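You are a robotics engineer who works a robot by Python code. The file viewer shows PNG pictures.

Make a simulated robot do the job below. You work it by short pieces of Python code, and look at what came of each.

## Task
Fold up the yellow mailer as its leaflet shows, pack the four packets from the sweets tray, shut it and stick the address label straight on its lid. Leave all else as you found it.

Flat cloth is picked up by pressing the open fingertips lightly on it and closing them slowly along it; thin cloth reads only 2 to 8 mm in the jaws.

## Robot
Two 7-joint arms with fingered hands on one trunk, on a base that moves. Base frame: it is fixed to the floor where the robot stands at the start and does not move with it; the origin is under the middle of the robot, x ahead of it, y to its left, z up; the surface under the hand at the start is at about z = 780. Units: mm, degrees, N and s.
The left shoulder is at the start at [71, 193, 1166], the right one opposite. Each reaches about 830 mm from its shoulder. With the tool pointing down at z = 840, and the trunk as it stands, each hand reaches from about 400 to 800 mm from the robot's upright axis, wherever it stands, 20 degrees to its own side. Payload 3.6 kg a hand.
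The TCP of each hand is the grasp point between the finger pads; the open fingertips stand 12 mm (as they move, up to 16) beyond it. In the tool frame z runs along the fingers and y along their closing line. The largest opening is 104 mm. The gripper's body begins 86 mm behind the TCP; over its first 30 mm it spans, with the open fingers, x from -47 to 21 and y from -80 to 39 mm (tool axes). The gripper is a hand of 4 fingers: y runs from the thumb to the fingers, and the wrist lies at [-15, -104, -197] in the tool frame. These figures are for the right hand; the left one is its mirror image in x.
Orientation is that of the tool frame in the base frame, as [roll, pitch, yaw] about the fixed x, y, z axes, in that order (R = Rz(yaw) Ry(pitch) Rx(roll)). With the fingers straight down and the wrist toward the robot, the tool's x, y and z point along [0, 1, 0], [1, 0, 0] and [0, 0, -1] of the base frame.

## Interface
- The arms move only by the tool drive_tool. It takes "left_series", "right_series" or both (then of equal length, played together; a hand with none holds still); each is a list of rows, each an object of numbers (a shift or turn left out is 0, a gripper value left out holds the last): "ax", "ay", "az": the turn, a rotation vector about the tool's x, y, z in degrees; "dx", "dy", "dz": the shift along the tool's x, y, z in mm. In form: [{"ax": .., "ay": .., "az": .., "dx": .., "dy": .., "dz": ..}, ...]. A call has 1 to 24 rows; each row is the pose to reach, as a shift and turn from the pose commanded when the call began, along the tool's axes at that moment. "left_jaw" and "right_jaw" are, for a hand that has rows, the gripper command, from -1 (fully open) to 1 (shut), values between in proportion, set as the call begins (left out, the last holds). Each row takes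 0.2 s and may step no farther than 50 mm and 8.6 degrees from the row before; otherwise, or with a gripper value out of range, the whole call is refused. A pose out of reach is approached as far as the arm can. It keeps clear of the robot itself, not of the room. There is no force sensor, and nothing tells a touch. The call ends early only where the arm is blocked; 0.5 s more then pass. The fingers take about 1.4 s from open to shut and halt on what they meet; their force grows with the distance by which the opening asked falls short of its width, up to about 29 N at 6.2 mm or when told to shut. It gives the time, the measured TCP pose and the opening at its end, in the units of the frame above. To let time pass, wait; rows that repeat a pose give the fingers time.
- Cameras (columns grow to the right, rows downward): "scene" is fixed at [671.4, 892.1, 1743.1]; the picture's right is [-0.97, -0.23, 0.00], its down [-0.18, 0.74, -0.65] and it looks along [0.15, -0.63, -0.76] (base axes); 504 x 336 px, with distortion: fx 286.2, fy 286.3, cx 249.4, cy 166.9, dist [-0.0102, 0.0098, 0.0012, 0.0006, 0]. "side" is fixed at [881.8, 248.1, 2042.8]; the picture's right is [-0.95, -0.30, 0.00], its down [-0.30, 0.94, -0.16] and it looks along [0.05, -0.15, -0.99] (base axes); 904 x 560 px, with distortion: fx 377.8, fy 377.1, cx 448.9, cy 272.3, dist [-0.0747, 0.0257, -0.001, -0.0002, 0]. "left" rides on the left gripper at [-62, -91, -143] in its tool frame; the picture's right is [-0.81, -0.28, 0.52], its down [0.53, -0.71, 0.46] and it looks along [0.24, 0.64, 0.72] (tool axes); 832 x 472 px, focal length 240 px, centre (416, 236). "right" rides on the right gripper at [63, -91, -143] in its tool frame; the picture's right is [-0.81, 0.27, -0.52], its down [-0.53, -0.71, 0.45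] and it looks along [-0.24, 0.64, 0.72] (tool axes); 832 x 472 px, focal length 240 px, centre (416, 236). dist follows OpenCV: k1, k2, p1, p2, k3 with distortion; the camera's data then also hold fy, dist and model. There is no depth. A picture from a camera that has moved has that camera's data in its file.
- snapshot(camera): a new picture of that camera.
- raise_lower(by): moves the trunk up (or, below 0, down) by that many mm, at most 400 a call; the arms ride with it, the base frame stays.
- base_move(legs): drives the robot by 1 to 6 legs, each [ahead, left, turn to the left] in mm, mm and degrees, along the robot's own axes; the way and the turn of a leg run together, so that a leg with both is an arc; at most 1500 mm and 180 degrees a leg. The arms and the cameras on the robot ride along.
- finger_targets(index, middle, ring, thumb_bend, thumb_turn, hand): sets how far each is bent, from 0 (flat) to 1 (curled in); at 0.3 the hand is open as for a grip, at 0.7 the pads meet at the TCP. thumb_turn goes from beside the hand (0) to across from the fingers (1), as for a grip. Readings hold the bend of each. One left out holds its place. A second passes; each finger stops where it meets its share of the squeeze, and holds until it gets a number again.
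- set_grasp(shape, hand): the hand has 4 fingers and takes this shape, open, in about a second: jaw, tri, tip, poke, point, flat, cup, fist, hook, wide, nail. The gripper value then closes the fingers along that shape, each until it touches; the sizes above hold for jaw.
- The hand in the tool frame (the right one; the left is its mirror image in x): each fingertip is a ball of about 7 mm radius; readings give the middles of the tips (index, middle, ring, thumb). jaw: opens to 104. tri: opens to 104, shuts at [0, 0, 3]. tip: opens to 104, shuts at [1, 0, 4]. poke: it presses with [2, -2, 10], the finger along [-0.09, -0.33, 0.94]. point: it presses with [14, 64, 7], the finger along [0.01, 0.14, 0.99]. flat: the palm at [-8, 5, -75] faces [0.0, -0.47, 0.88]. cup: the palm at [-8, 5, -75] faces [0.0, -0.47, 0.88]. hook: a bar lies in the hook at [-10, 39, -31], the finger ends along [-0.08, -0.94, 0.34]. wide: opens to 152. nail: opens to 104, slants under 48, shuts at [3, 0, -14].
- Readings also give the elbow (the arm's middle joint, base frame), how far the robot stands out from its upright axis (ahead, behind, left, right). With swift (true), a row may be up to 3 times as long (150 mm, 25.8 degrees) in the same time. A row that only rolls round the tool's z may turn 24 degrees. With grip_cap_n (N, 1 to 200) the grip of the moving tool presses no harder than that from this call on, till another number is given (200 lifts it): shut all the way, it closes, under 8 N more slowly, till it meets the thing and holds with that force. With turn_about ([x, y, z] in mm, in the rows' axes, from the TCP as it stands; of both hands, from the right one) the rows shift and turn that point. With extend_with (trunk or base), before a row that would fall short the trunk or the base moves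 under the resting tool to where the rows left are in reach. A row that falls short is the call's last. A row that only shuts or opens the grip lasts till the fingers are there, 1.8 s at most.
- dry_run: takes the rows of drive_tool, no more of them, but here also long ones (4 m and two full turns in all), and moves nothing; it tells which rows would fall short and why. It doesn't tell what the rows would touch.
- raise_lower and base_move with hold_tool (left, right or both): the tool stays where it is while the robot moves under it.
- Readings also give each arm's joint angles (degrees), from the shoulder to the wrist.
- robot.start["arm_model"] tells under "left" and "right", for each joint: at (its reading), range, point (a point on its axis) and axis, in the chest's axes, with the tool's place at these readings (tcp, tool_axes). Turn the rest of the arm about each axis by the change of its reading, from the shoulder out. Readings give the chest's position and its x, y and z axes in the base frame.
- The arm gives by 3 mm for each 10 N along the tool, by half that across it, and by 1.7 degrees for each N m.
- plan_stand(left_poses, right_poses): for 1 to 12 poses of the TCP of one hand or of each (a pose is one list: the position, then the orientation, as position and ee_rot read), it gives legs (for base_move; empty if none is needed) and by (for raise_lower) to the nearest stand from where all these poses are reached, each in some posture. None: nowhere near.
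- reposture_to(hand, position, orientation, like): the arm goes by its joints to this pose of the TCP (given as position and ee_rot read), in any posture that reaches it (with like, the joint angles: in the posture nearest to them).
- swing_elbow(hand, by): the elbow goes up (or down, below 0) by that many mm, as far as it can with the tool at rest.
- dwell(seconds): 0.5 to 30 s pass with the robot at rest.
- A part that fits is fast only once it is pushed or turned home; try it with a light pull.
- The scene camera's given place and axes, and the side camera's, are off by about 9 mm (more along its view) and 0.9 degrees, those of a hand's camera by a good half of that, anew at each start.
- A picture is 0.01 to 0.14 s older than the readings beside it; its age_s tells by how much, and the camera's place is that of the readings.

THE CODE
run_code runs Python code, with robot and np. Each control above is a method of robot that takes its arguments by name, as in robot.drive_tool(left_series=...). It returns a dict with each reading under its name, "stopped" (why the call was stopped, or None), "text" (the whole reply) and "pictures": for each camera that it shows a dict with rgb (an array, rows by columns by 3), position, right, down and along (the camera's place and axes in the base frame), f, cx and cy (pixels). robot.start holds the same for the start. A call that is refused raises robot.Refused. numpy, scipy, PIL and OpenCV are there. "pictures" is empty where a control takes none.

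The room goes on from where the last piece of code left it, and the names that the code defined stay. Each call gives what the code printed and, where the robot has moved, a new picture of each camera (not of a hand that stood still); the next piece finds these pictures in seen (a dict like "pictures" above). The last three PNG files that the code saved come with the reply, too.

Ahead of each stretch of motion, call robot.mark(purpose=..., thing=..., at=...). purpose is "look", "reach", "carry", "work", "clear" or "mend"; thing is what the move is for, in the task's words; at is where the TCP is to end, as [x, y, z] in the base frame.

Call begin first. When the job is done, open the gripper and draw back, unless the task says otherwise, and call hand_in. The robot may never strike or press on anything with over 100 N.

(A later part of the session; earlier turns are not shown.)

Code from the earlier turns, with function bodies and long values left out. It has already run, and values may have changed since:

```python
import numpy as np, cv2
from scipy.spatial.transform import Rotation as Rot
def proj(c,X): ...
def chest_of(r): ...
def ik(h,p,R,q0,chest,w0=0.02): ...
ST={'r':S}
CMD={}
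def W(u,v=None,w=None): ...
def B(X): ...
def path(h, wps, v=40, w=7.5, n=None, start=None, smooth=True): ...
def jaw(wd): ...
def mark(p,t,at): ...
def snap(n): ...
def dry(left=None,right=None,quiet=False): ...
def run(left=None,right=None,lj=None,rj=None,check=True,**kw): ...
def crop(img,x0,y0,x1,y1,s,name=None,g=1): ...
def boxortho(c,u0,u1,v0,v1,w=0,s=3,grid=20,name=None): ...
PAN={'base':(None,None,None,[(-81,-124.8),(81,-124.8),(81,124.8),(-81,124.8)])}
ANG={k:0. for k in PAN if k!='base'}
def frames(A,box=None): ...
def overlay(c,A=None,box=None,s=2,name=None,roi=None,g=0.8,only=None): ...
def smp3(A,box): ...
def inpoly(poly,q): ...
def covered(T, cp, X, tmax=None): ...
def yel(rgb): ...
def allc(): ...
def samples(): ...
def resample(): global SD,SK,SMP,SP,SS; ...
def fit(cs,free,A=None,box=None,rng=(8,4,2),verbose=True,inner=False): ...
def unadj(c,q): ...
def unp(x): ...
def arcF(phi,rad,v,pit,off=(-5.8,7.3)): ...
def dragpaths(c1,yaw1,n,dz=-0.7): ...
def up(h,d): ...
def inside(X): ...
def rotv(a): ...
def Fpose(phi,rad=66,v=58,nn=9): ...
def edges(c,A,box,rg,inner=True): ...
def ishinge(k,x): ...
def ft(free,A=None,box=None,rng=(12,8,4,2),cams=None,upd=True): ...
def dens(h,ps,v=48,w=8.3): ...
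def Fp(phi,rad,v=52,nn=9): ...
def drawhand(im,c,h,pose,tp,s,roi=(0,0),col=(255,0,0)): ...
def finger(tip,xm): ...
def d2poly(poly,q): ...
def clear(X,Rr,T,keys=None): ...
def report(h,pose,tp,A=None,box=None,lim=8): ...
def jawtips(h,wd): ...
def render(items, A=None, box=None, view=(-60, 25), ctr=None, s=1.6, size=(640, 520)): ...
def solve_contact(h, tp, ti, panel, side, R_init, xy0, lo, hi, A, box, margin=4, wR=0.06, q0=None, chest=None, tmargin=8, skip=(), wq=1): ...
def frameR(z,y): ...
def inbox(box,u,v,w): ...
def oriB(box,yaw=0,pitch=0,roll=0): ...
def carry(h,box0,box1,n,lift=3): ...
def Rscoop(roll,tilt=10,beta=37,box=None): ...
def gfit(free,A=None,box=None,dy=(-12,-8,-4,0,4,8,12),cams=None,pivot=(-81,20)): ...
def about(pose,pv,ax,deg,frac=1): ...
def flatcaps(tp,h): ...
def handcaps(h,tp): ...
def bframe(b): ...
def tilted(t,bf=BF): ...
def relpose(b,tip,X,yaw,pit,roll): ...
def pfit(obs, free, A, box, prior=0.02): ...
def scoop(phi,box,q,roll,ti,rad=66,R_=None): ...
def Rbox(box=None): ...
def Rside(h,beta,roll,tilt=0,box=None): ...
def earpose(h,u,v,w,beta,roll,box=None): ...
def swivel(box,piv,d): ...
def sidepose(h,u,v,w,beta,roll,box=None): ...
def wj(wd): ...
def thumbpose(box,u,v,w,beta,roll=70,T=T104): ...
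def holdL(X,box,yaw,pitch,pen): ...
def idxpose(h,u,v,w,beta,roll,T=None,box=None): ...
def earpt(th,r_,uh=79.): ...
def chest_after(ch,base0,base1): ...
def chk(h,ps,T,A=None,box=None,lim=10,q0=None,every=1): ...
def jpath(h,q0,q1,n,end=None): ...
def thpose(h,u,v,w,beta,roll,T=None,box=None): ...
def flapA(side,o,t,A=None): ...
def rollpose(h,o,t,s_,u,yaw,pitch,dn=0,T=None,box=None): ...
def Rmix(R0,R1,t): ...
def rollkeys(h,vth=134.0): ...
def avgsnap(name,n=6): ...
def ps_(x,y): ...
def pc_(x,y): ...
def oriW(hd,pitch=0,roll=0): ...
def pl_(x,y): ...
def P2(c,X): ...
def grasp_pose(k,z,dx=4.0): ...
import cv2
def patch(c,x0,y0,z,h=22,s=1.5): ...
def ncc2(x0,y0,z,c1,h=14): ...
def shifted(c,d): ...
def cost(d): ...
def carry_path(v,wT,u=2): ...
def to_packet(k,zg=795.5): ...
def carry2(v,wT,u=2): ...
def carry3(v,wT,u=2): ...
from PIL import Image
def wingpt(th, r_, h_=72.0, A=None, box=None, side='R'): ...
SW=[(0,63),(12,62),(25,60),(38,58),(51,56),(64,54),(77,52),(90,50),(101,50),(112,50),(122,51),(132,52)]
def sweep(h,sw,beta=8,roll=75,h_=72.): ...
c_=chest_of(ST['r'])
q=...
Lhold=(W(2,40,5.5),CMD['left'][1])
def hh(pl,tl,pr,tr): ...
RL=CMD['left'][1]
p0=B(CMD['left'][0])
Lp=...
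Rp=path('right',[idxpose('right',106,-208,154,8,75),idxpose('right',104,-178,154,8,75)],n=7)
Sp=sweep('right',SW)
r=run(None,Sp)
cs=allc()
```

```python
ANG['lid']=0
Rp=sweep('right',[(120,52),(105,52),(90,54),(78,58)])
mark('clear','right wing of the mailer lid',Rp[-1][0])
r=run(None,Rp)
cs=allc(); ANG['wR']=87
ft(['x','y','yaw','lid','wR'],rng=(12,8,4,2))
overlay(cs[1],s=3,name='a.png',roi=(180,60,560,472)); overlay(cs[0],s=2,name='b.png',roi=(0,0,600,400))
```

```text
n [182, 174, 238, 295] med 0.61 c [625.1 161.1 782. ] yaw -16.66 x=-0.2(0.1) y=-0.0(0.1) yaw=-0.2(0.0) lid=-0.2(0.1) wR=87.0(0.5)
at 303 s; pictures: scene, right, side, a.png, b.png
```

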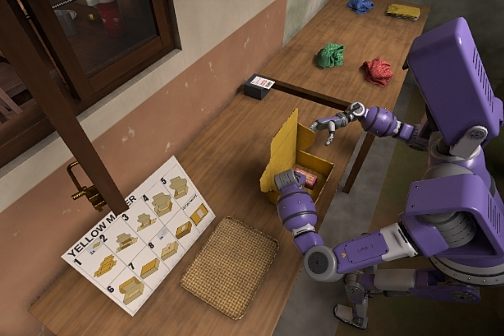

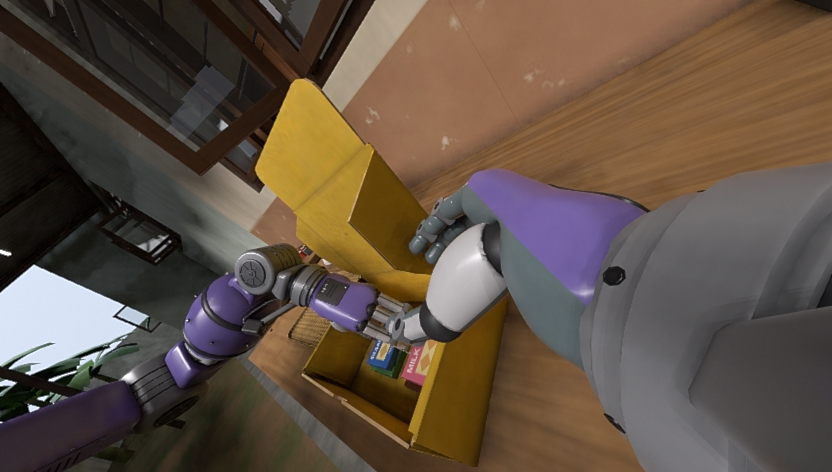

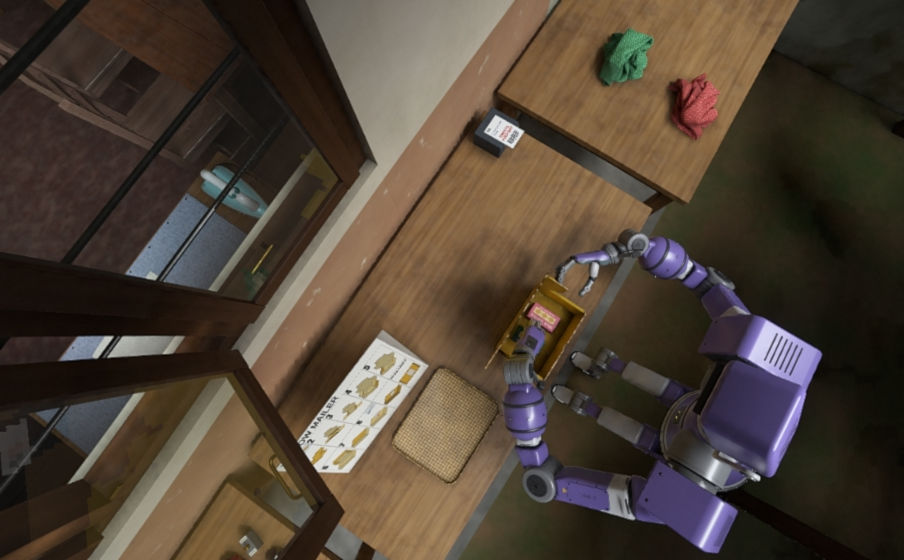

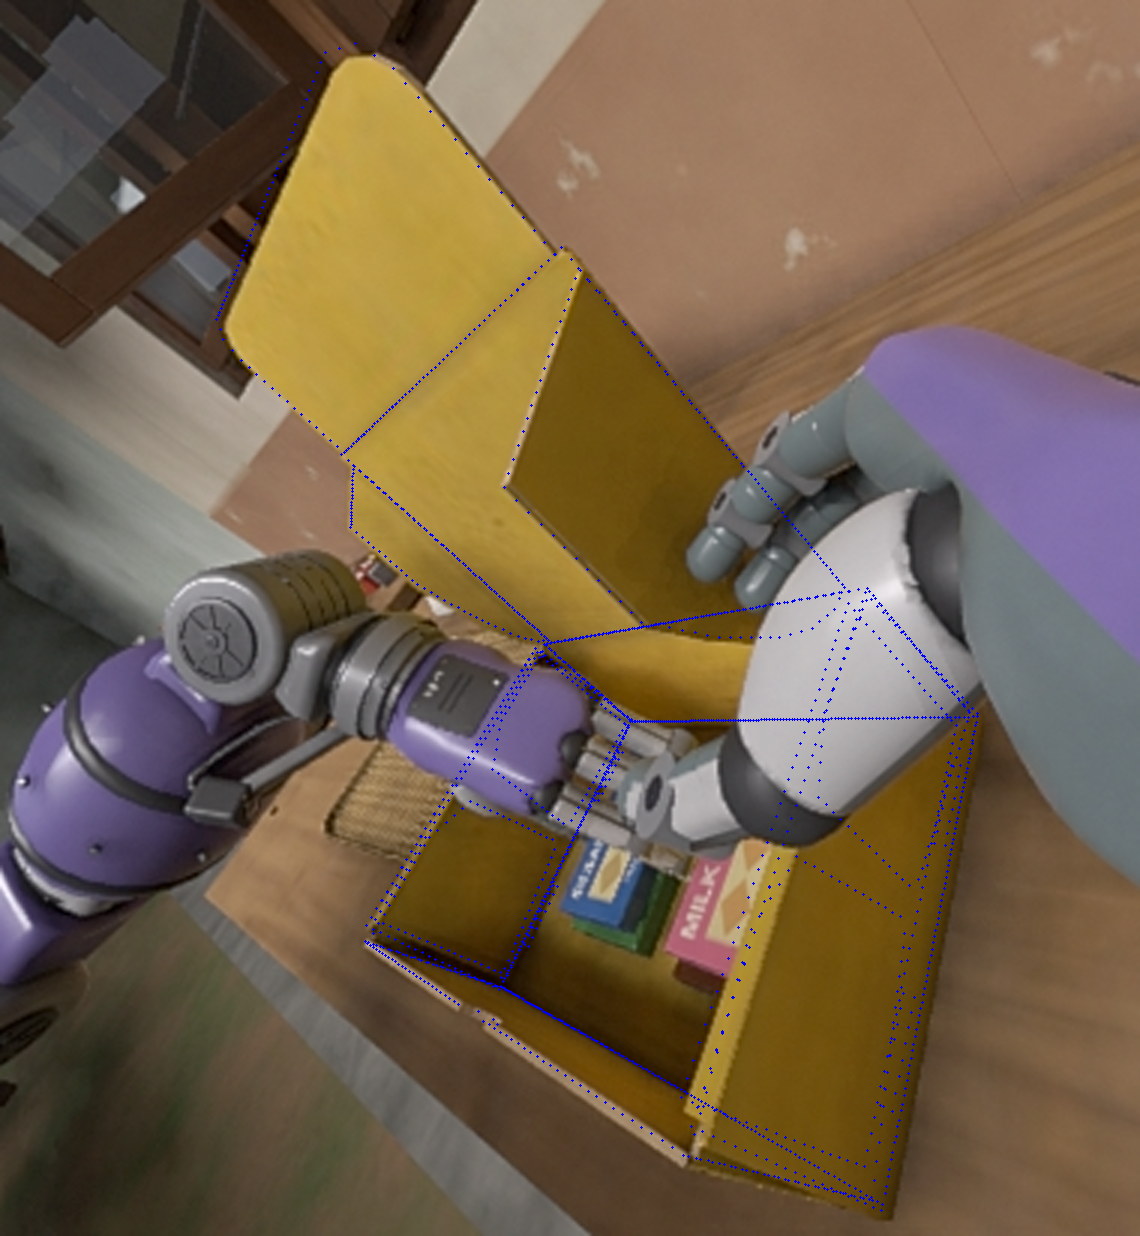

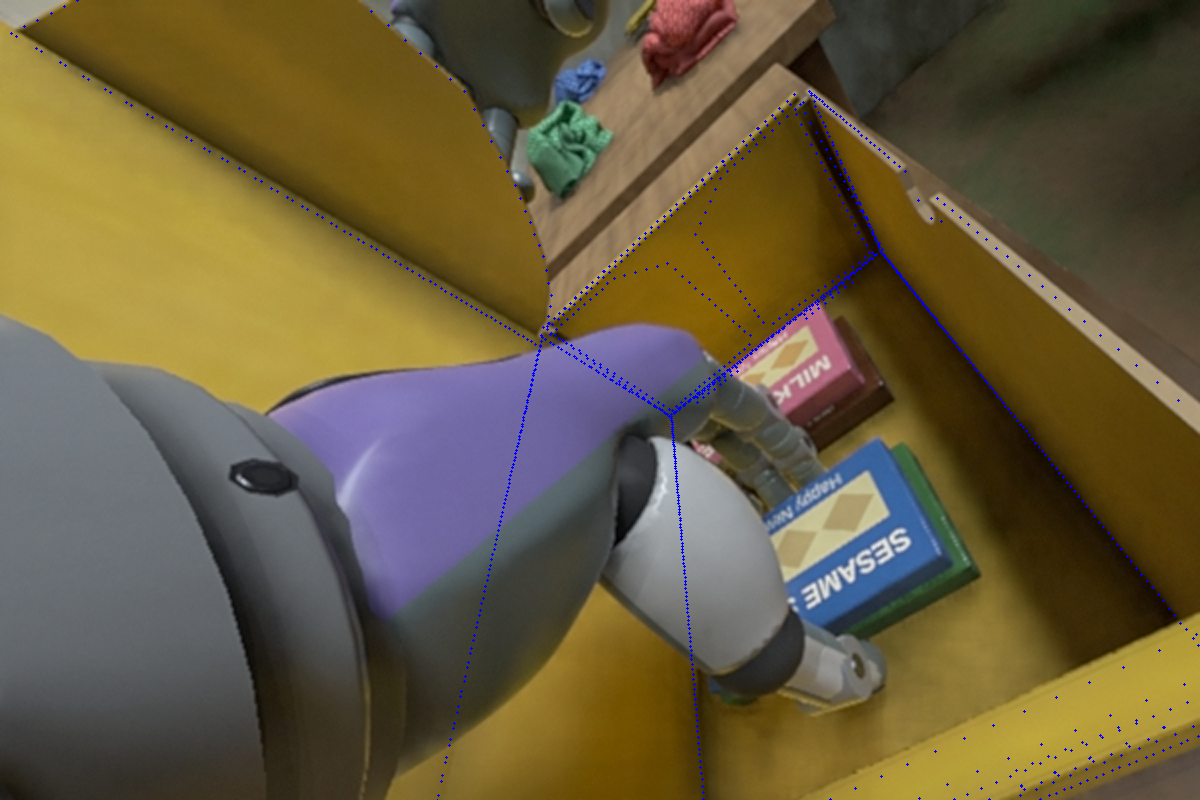

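```python
def rimpose(h,uc,v,w,roll,wd):
    T=jawtips(h,wd); s=1 if h=='right' else -1
    R_=Rside(h,0,roll); d=R_@(T[0]-T[3]); d/=np.linalg.norm(d); e=Rbox()@np.array([1.,0,0])
    ax=np.cross(d,e); R_=Rot.from_rotvec(ax/np.linalg.norm(ax)*np.arcsin(np.linalg.norm(ax))).as_matrix()@R_
    return (W(uc,v*s,w)-R_@(T[0]+T[3])/2,R_)
Ra=rimpose('right',-20,-123,104,35,80)
Rp=path('right',[sidepose('right',-8,-150,135,4,58),Ra],n=9)
qR=chk('right',Rp,jawtips('right',80),lim=14)
print(report('right',rimpose('right',-20,-121.5,93,35,80),jawtips('right',80),lim=14))
RL=CMD['left'][1]
Lend=idxpose('left',106,-208,154,8,75); Lend2=idxpose('left',104,-178,154,8,75)
wp=[(W(2,40,45),RL),(W(-2,55,112),Rmix(RL,Lend[1],0.15)),(W(5,140,150),Rmix(RL,Lend[1],0.5)),(W(40,222,152),Rmix(RL,Lend[1],0.85)),Lend,Lend2]
Lp=path('left',wp,v=42,w=8)
print(len(Lp)); qL=chk('left',Lp,jawtips('left',68),lim=14)
dry(Lp,Rp)
```

```text
0 [3.0, -145.0, 151.0] [26, 41, 3, 110, 103, -54, 19]  f0-wR:8 f1-wR:14
1 [-1.0, -147.0, 145.0] [24, 43, 3, 113, 97, -52, 22]  f0-wR:11
2 [-5.0, -148.0, 140.0] [23, 45, 2, 117, 91, -51, 26]  f0-wR:13
3 [-8.0, -149.0, 134.0] [22, 47, 2, 120, 84, -50, 31]  
4 [-11.0, -144.0, 128.0] [22, 47, 1, 124, 75, -52, 38]  f0-wR:10
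5 [-14.0, -140.0, 121.0] [23, 47, -1, 127, 66, -55, 44]  f0-wR:7
6 [-16.0, -135.0, 115.0] [25, 46, -4, 130, 57, -59, 50]  f0-wR:7
7 [-19.0, -130.0, 108.0] [27, 45, -7, 133, 49, -65, 54]  f1-oR:10 th-oR:13 f1-sR:10 th-sR:13 f0-wR:8
8 [-20.0, -127.0, 105.0] [28, 44, -9, 134, 45, -67, 56]  th-eFR:14 f0-oR:11 f1-oR:7 th-oR:10 f0-sR:11 f1-sR:7 th-sR:10 f0-iR:11 f1-iR:12 th-iR:11 f0-wR:8
th-eFR:3 f0-eBR:6 f1-eBR:8 f0-oR:0 f1-oR:2 th-oR:-0 f0-sR:-0 f1-sR:2 th-sR:-1 f0-iR:0 f1-iR:9 th-iR:-0 f0-wR:11
16
0 [2.0, 40.0, 26.0] [73, 32, -55, 97, 78, -71, -44]  f0-base:14 f1-base:14
1 [1.0, 44.0, 64.0] [74, 33, -53, 100, 82, -74, -39]  
2 [-1.0, 52.0, 97.0] [75, 36, -49, 101, 87, -75, -33]  
3 [-1.0, 65.0, 117.0] [74, 38, -45, 101, 92, -74, -29]  
4 [0.0, 83.0, 125.0] [71, 41, -42, 100, 97, -73, -28]  
5 [2.0, 102.0, 133.0] [69, 44, -38, 99, 102, -72, -26]  
6 [3.0, 120.0, 141.0] [66, 46, -35, 98, 107, -71, -23]  
7 [5.0, 138.0, 149.0] [63, 49, -32, 96, 111, -69, -21]  
8 [12.0, 156.0, 150.0] [61, 50, -30, 94, 115, -68, -20]  f2-wL:6 palm-wL:13
9 [19.0, 173.0, 151.0] [58, 51, -27, 91, 119, -67, -18]  f1-wL:11 f2-wL:-3
10 [27.0, 191.0, 151.0] [56, 52, -25, 88, 122, -66, -16]  f0-wL:10 f1-wL:4 f2-wL:-3
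11 [34.0, 208.0, 152.0] [54, 53, -23, 85, 126, -64, -13]  f0-wL:8 f1-wL:6 f2-wL:13
12 [44.0, 222.0, 152.0] [52, 53, -22, 83, 128, -62, -10]  f0-wL:10
13 [61.0, 220.0, 150.0] [52, 51, -23, 82, 129, -58, -5]  f0-wL:9
14 [73.0, 209.0, 149.0] [52, 50, -24, 83, 129, -53, 0]  
15 [72.0, 188.0, 149.0] [51, 50, -25, 86, 127, -50, 2]  f0-wL:11 f1-wL:13
every row is in reach
left fingertips at the last pose, as now bent (base frame): [[781.0, 300.0, 938.0], [785.0, 304.0, 921.0], [789.0, 310.0, 907.0], [711.0, 335.0, 932.0]]
right fingertips at the last pose, as now bent (base frame): [[603.0, 40.0, 886.0], [598.0, 27.0, 876.0], [594.0, 12.0, 871.0], [538.0, 58.0, 885.0]]
at 303 s; pictures: scene, side
```

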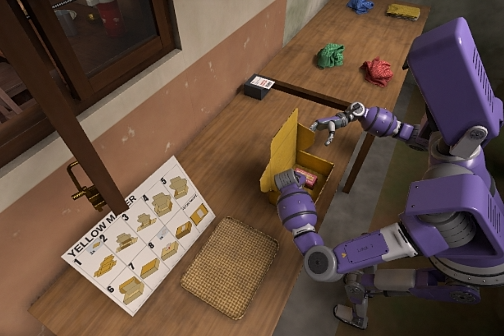

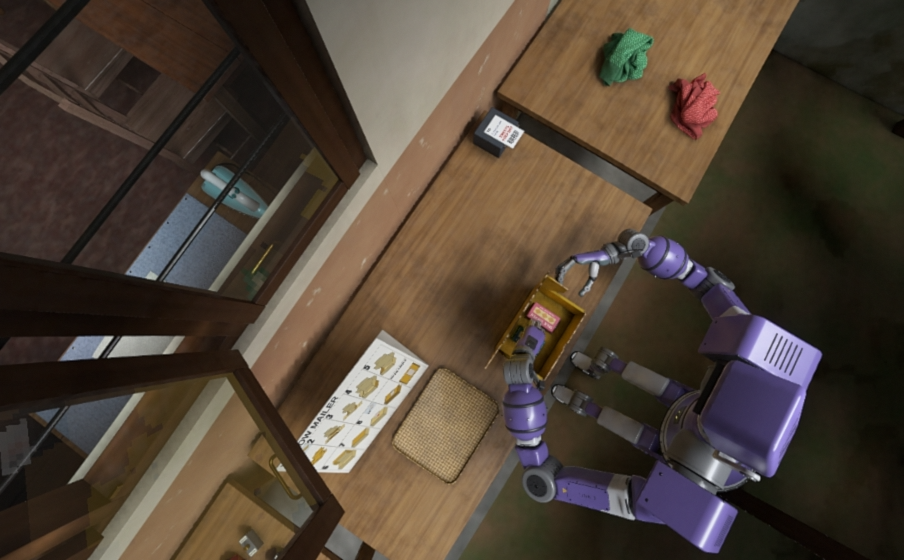

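```python
T68L=np.array([[-6.3,41,3.8],[10.8,40.5,3.8],[27.2,41.5,0],[0,-42.5,2.8]])
Lend=idxpose('left',107,-207,154,8,75,T68L); Lend2=idxpose('left',104,-178,154,8,75,T68L)
wp=[(W(2,40,45),RL),(W(-4,55,112),Rmix(RL,Lend[1],0.15)),(W(-10,140,146),Rmix(RL,Lend[1],0.5)),(W(14,222,152),Rmix(RL,Lend[1],0.82)),(W(48,229,151),Rmix(RL,Lend[1],0.95)),Lend,Lend2]
Lp=path('left',wp,v=42,w=8)
qL=chk('left',Lp[6:],T68L,lim=16)
Ra=rimpose('right',-20,-123,103,40,80)
Rp=path('right',[sidepose('right',-8,-155,135,4,60),Ra],n=9)
bad=[x for x in Lp[3:] if any(int(t.split(':')[1])<6 for t in report('left',x,T68L,lim=6).split())]
print(len(bad))
if not bad:
    mark('reach','left wing of the mailer lid (right hand goes to hold the rim)',Lend2[0])
    r=run(Lp,Rp,rj=wj(80))
    print(B(r['left_position']).round(1),r['left_gripper_width'],r['left_fingertips'])
    print(B(r['right_position']).round(1),r['right_gripper_width'],r['right_fingertips'])
    cs=allc(); ft(['x','y','yaw','lid','wR','wL'],rng=(6,4,2))
    overlay(cs[1],s=3,name='a.png',roi=(250,140,620,472)); overlay(cs[0],s=3,name='b.png',roi=(300,60,660,472))
```

```text
0 [-9.0, 120.0, 138.0] [65, 49, -36, 101, 108, -68, -23]  
1 [-10.0, 138.0, 145.0] [61, 52, -33, 100, 113, -66, -21]  
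2 [-5.0, 157.0, 147.0] [58, 54, -30, 97, 117, -65, -20]  
3 [1.0, 176.0, 149.0] [55, 55, -28, 95, 122, -64, -19]  
4 [6.0, 195.0, 150.0] [52, 56, -25, 92, 126, -63, -17]  
5 [12.0, 214.0, 151.0] [49, 57, -23, 90, 130, -62, -15]  
6 [26.0, 224.0, 152.0] [49, 57, -23, 87, 132, -60, -12]  
7 [45.0, 228.0, 151.0] [49, 55, -23, 84, 133, -57, -7]  
8 [66.0, 210.0, 149.0] [51, 53, -26, 84, 132, -52, -1]  f0-wL:9
9 [64.0, 189.0, 149.0] [51, 52, -27, 88, 130, -48, 0]  f0-wL:4 f1-wL:5 f2-wL:15
1
at 303 s; pictures: none, as the robot has not moved
```

```python
mark('reach','left wing of the mailer lid (right hand goes to hold the rim)',Lend2[0])
r=run(Lp,Rp,rj=wj(80))
print(B(r['left_position']).round(1),r['left_gripper_width'],r['left_fingertips'])
print(B(r['right_position']).round(1),r['right_gripper_width'],r['right_fingertips'])
cs=allc(); ft(['x','y','yaw','lid','wR','wL'],rng=(6,4,2))
overlay(cs[1],s=3,name='a.png',roi=(250,140,620,472)); overlay(cs[0],s=3,name='b.png',roi=(300,60,660,472))
```

```text
[ 64.1 190.3 149.5] 66.5 [[-5.9, 41.0, 4.6], [10.4, 41.4, 3.2], [26.8, 41.9, 0.4], [0.2, -41.8, 3.1]]
[ -20.  -127.2  102.5] 79.1 [[5.9, 46.8, 3.5], [-10.7, 46.2, 4.4], [-27.0, 48.0, -0.1], [0.1, -48.6, 2.7]]
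n [220, 152, 323, 393] med 0.47 c [625.3 162.3 782. ] yaw -16.68 x=0.2(0.2) y=1.2(0.2) yaw=-0.0(0.1) lid=-0.5(0.1) wR=85.5(0.2) wL=1.3(0.3)
at 307 s; pictures: scene, right, left, side, a.png, b.png
```

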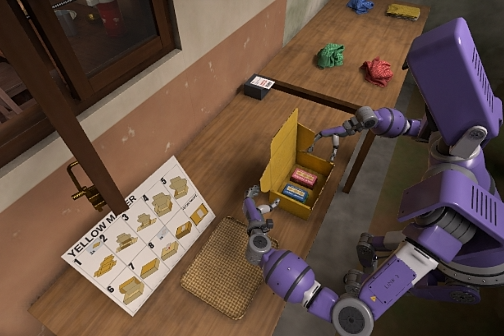

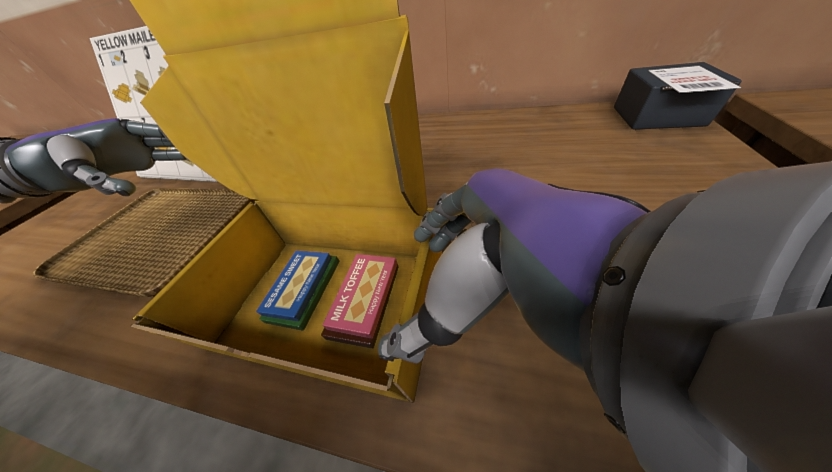

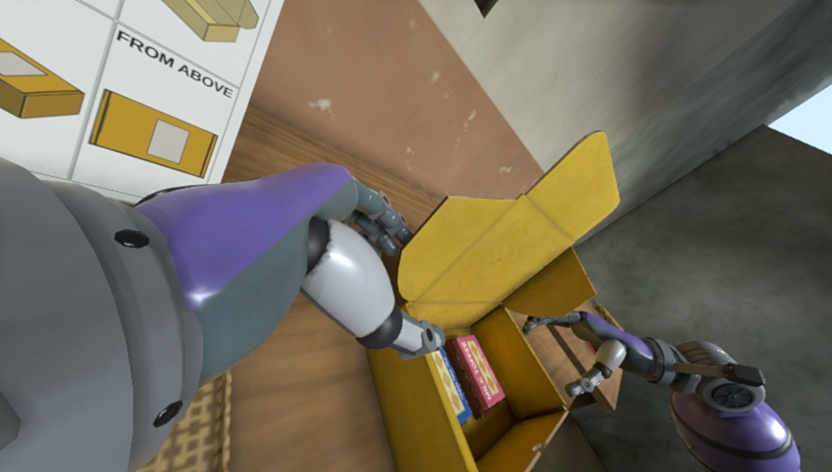

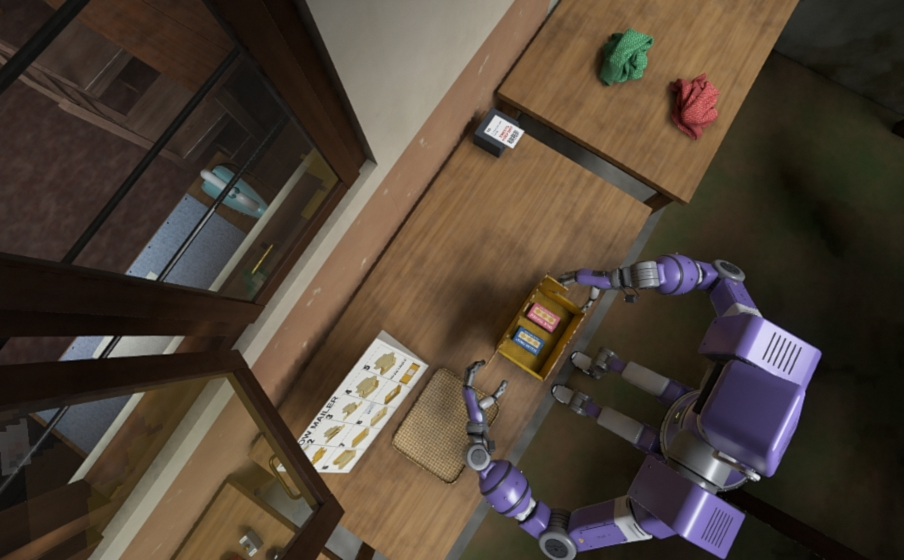

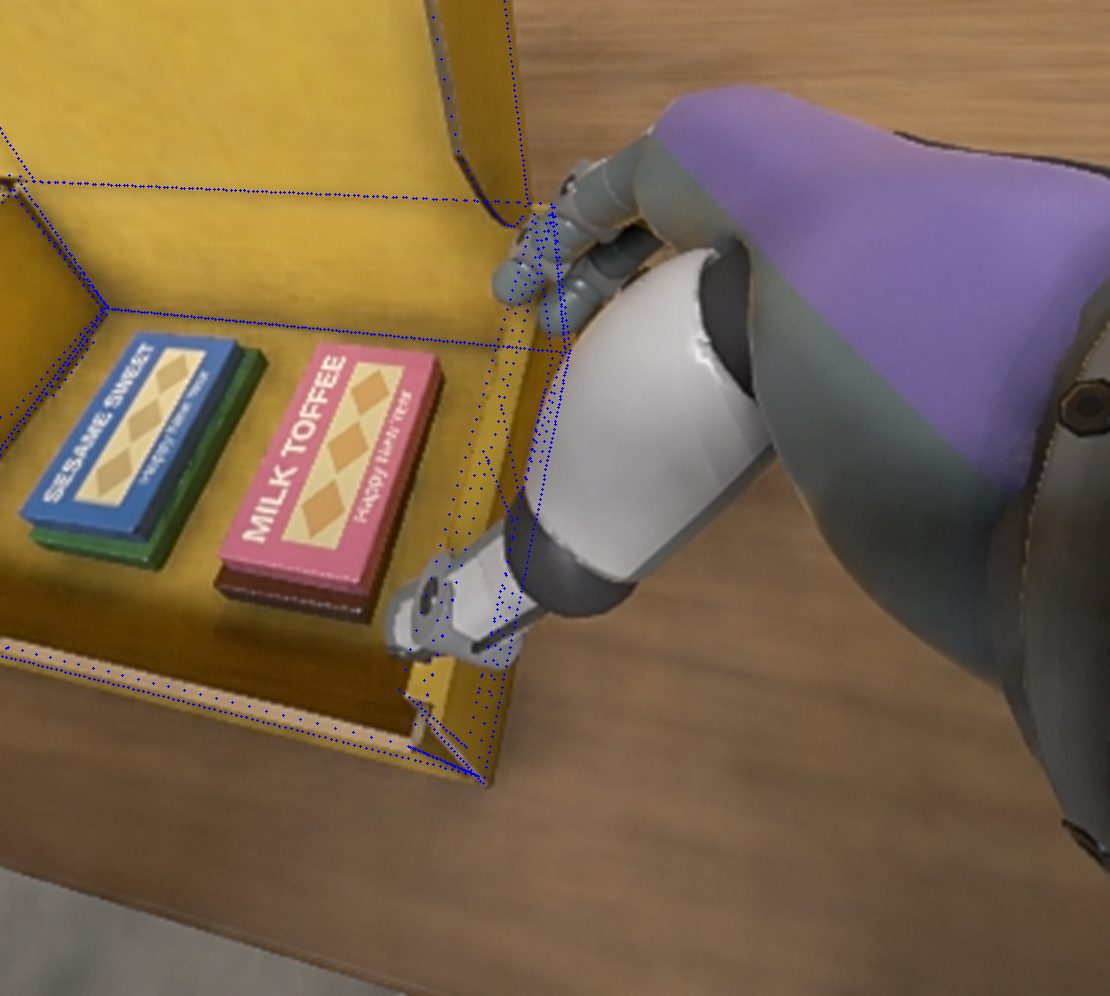

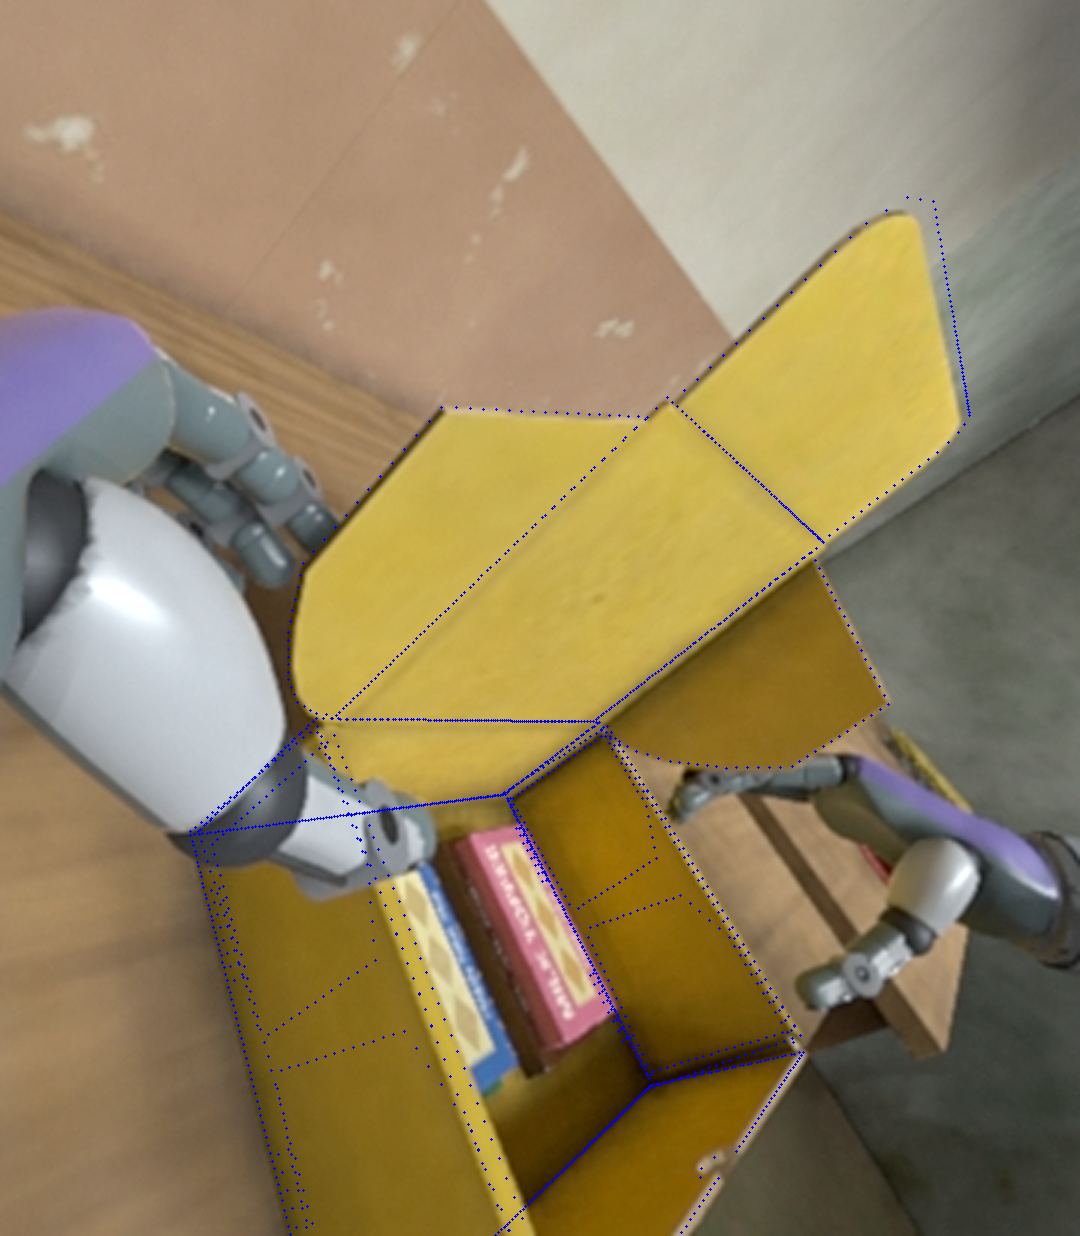

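```python
cr=avgsnap('right',4); cl=avgsnap('left',4); LAB1=cr; LEAF3=cl
boxortho(cr,-100,60,-150,-90,86,6,10,'a.png')
# lid plane ortho from both hand cameras
def planeortho(c,k,a0,a1,b0,b1,s=3,grid=20,w=0,A=None):
    U,V=np.meshgrid(np.arange(a1,a0,-1/s),np.arange(b1,b0,-1/s),indexing='ij')
    R_,t=frames({**ANG,**(A or {})})[k]
    q=proj(c,np.stack([U,V,np.full_like(U,w)],-1)@R_.T+t).astype(np.float32)
    im=cv2.remap(c['rgb'],q[...,0],q[...,1],cv2.INTER_CUBIC); im=(255*(im/255.)**0.8).astype(np.uint8)
    for u in np.arange(np.ceil(a0/grid)*grid,a1,grid):
        cv2.putText(im,str(int(u)),(0,int((a1-u)*s)+4),0,0.4,(255,255,255),1)
        for v in np.arange(np.ceil(b0/grid)*grid,b1,grid): cv2.drawMarker(im,(int((b1-v)*s),int((a1-u)*s)),(0,0,255),0,5,1)
    for v in np.arange(np.ceil(b0/grid)*grid,b1,grid): cv2.putText(im,str(int(v)),(int((b1-v)*s)-12,10),0,0.4,(255,255,255),1)
    return im
sc=avgsnap('scene',4)
Image.fromarray(np.vstack([planeortho(c,'tuck',290,420,-140,140,3,10) for c in (cl,sc)])).save('b.png')
crop(cr['rgb'],590,40,770,150,7,'c.png')
```

```text
at 307 s; pictures: a.png, b.png, c.png
```

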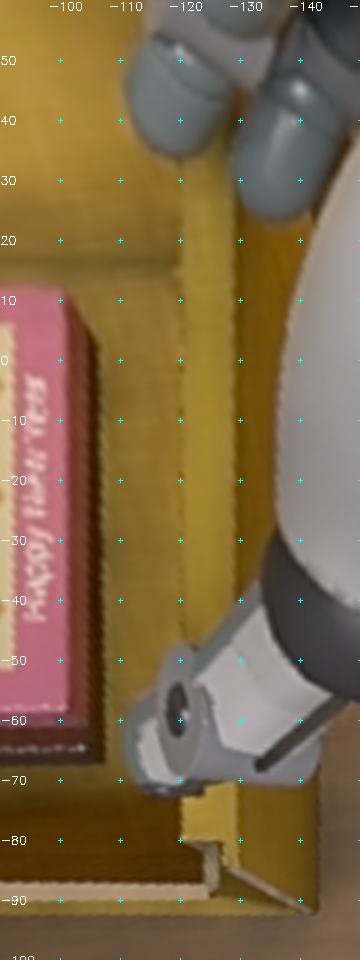

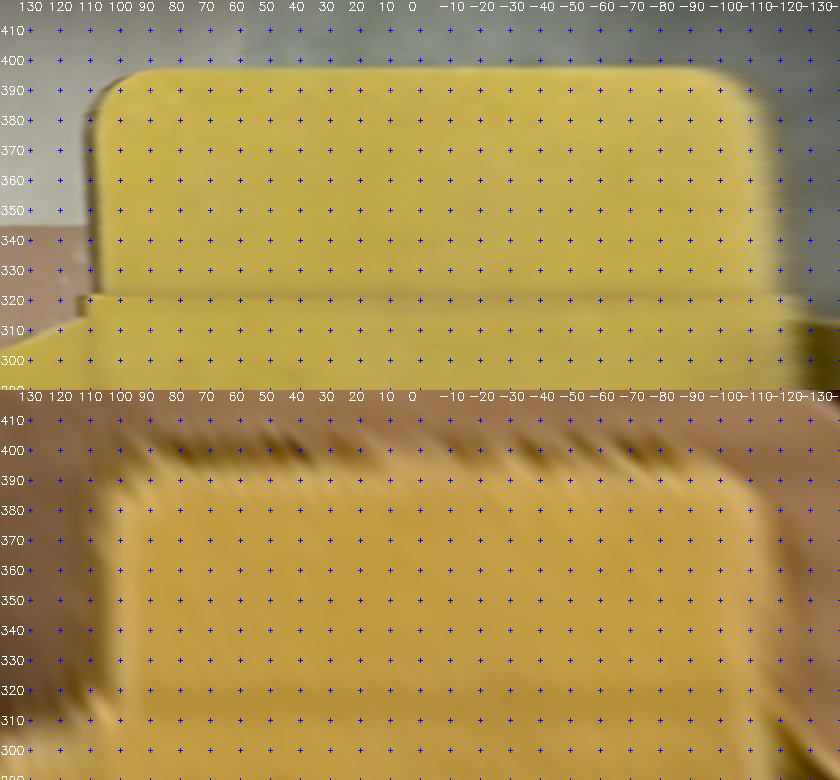

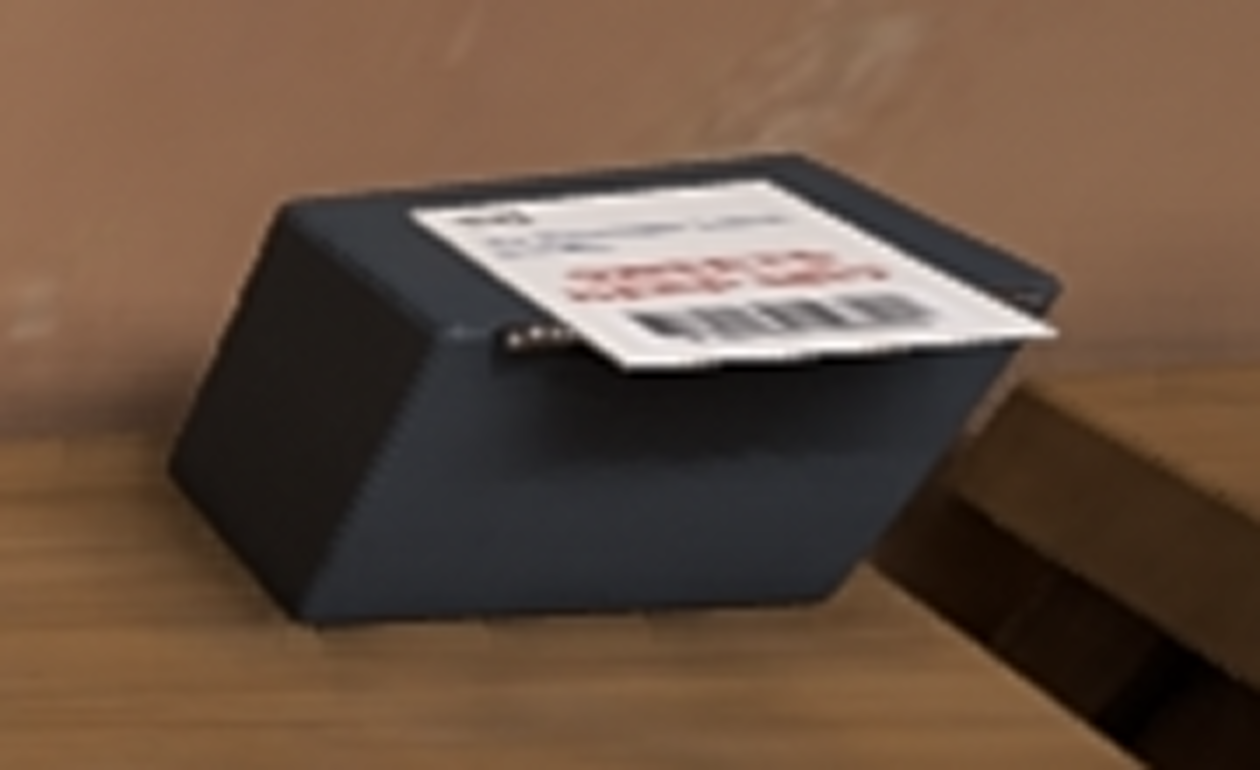

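```python
pn=list(PAN['tuck']); pn[3]=[(322.5,-111),(381,-109.5),(392,-104),(398,-91),(398,91),(392,104),(381,109.5),(322.5,111)]; PAN['tuck']=tuple(pn)
ANG['oR']=88.5; ANG['sR']=91.5; ANG['iR']=88.5
Rp=[rimpose('right',-20,-124.3,97,40,80),rimpose('right',-20,-124.0,92,40,80),rimpose('right',-20,-122.8,87.5,40,80)]
mark('work','left wing of the mailer lid (right hand holds the rim)',Rp[-1][0])
r=run(None,Rp)
print(B(r['right_position']).round(1),B(Rp[-1][0]).round(1),r['right_gripper_width'],r['right_fingertips'])
cr=snap('right'); boxortho(cr,-100,60,-150,-90,86,6,10,'a.png')
def sweep(h,sw,beta=8,roll=75,h_=72.,T=None):
    return [idxpose(h,*wingpt(th,r_,h_),beta,roll,T) for th,r_ in sw]
Sp=sweep('left',SW,T=T68L)
for (th,r_),x in zip(SW,Sp): print(th,report('left',x,T68L,{'wL':th},lim=8))
```

```text
[ -19.  -129.4   92.5] [ -20.2 -127.3   88.3] 79.0 [[7.0, 47.2, 4.8], [-10.7, 46.2, 4.4], [-27.0, 48.0, -0.1], [2.5, -48.8, 3.0]]
0 f0-wL:-0 f1-wL:1
12 f0-wL:-0 f1-wL:2
25 f0-wL:-0 f1-wL:3
38 f0-wL:-0 f1-wL:4
51 f0-wL:-0 f1-wL:4
64 f0-wL:-0 f1-wL:4
77 f0-wL:-0 f1-wL:4
90 f0-wL:-0 f1-wL:4
101 f0-wL:-0 f1-wL:4
112 f0-wL:-0 f1-wL:3
122 f0-wL:-0 f1-wL:3 f2-wL:8
132 f0-wL:-0 f1-wL:2 f2-wL:6
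at 308 s; pictures: scene, right, side, a.png
```

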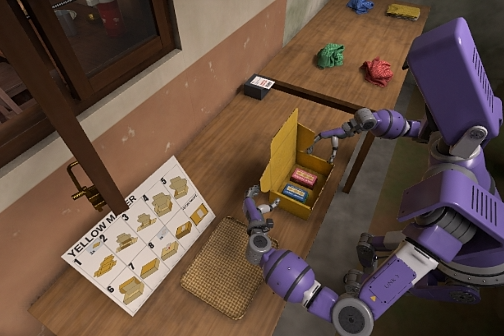

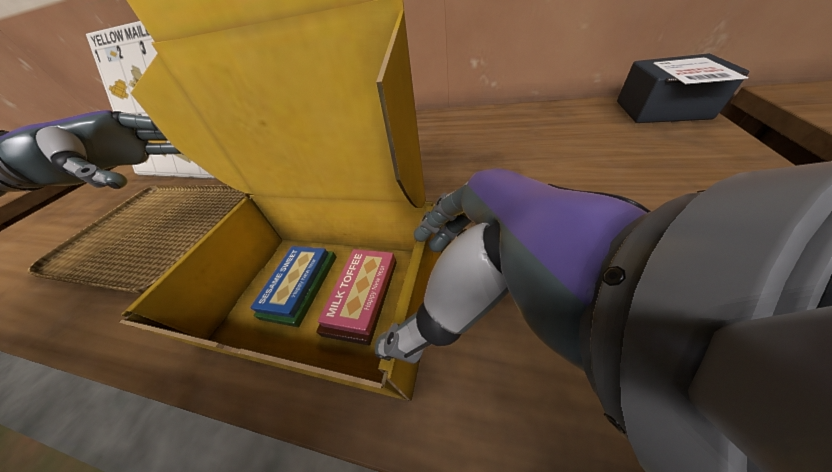

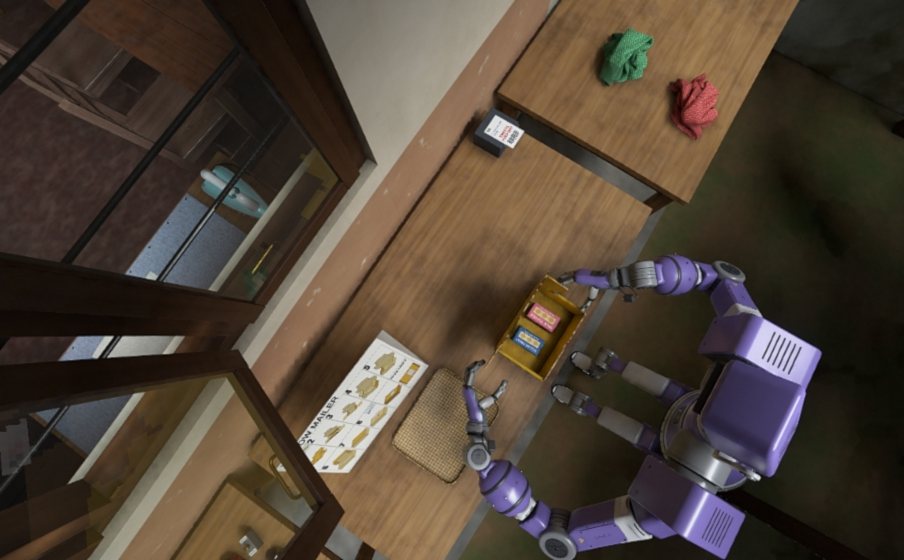

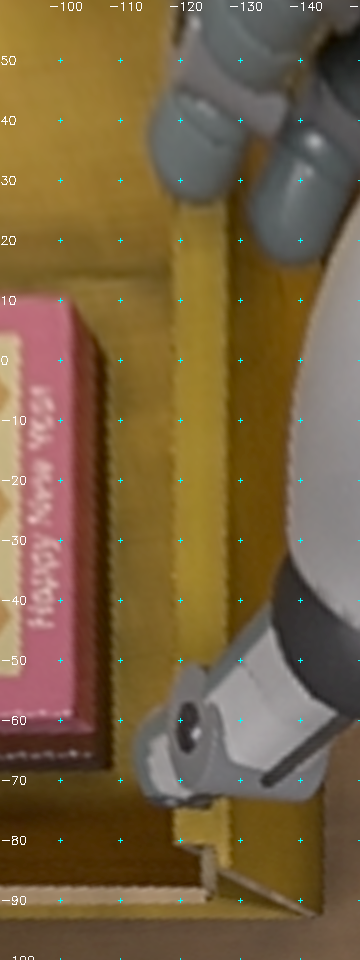

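```python
Rp=[rimpose('right',-20,-122.3,86,40,80)]
mark('work','left wing of the mailer lid (right hand holds the rim)',Sp[-1][0])
r=run(Sp,Rp)
print(B(r['left_position']).round(1),B(Sp[-1][0]).round(1),B(r['right_position']).round(1))
cs=allc(); ANG['wL']=130
ft(['x','y','yaw','lid','wL','wR'],rng=(12,8,4,2))
overlay(cs[1],s=2,name='a.png',roi=(0,0,520,472)); overlay(cs[0],s=2,name='b.png',roi=(280,0,800,472))
```

```text
[  7.5  96.7 155.8] [  8.3  96.3 152.6] [ -19.7 -128.9   93.7]
n [195, 143, 264, 343] med 0.52 c [624.6 162.7 782. ] yaw -16.75 x=-0.7(0.2) y=0.3(0.1) yaw=-0.1(0.1) lid=-0.6(0.1) wL=129.5(0.4) wR=85.5(0.2)
at 311 s; pictures: scene, left, side, a.png, b.png
```

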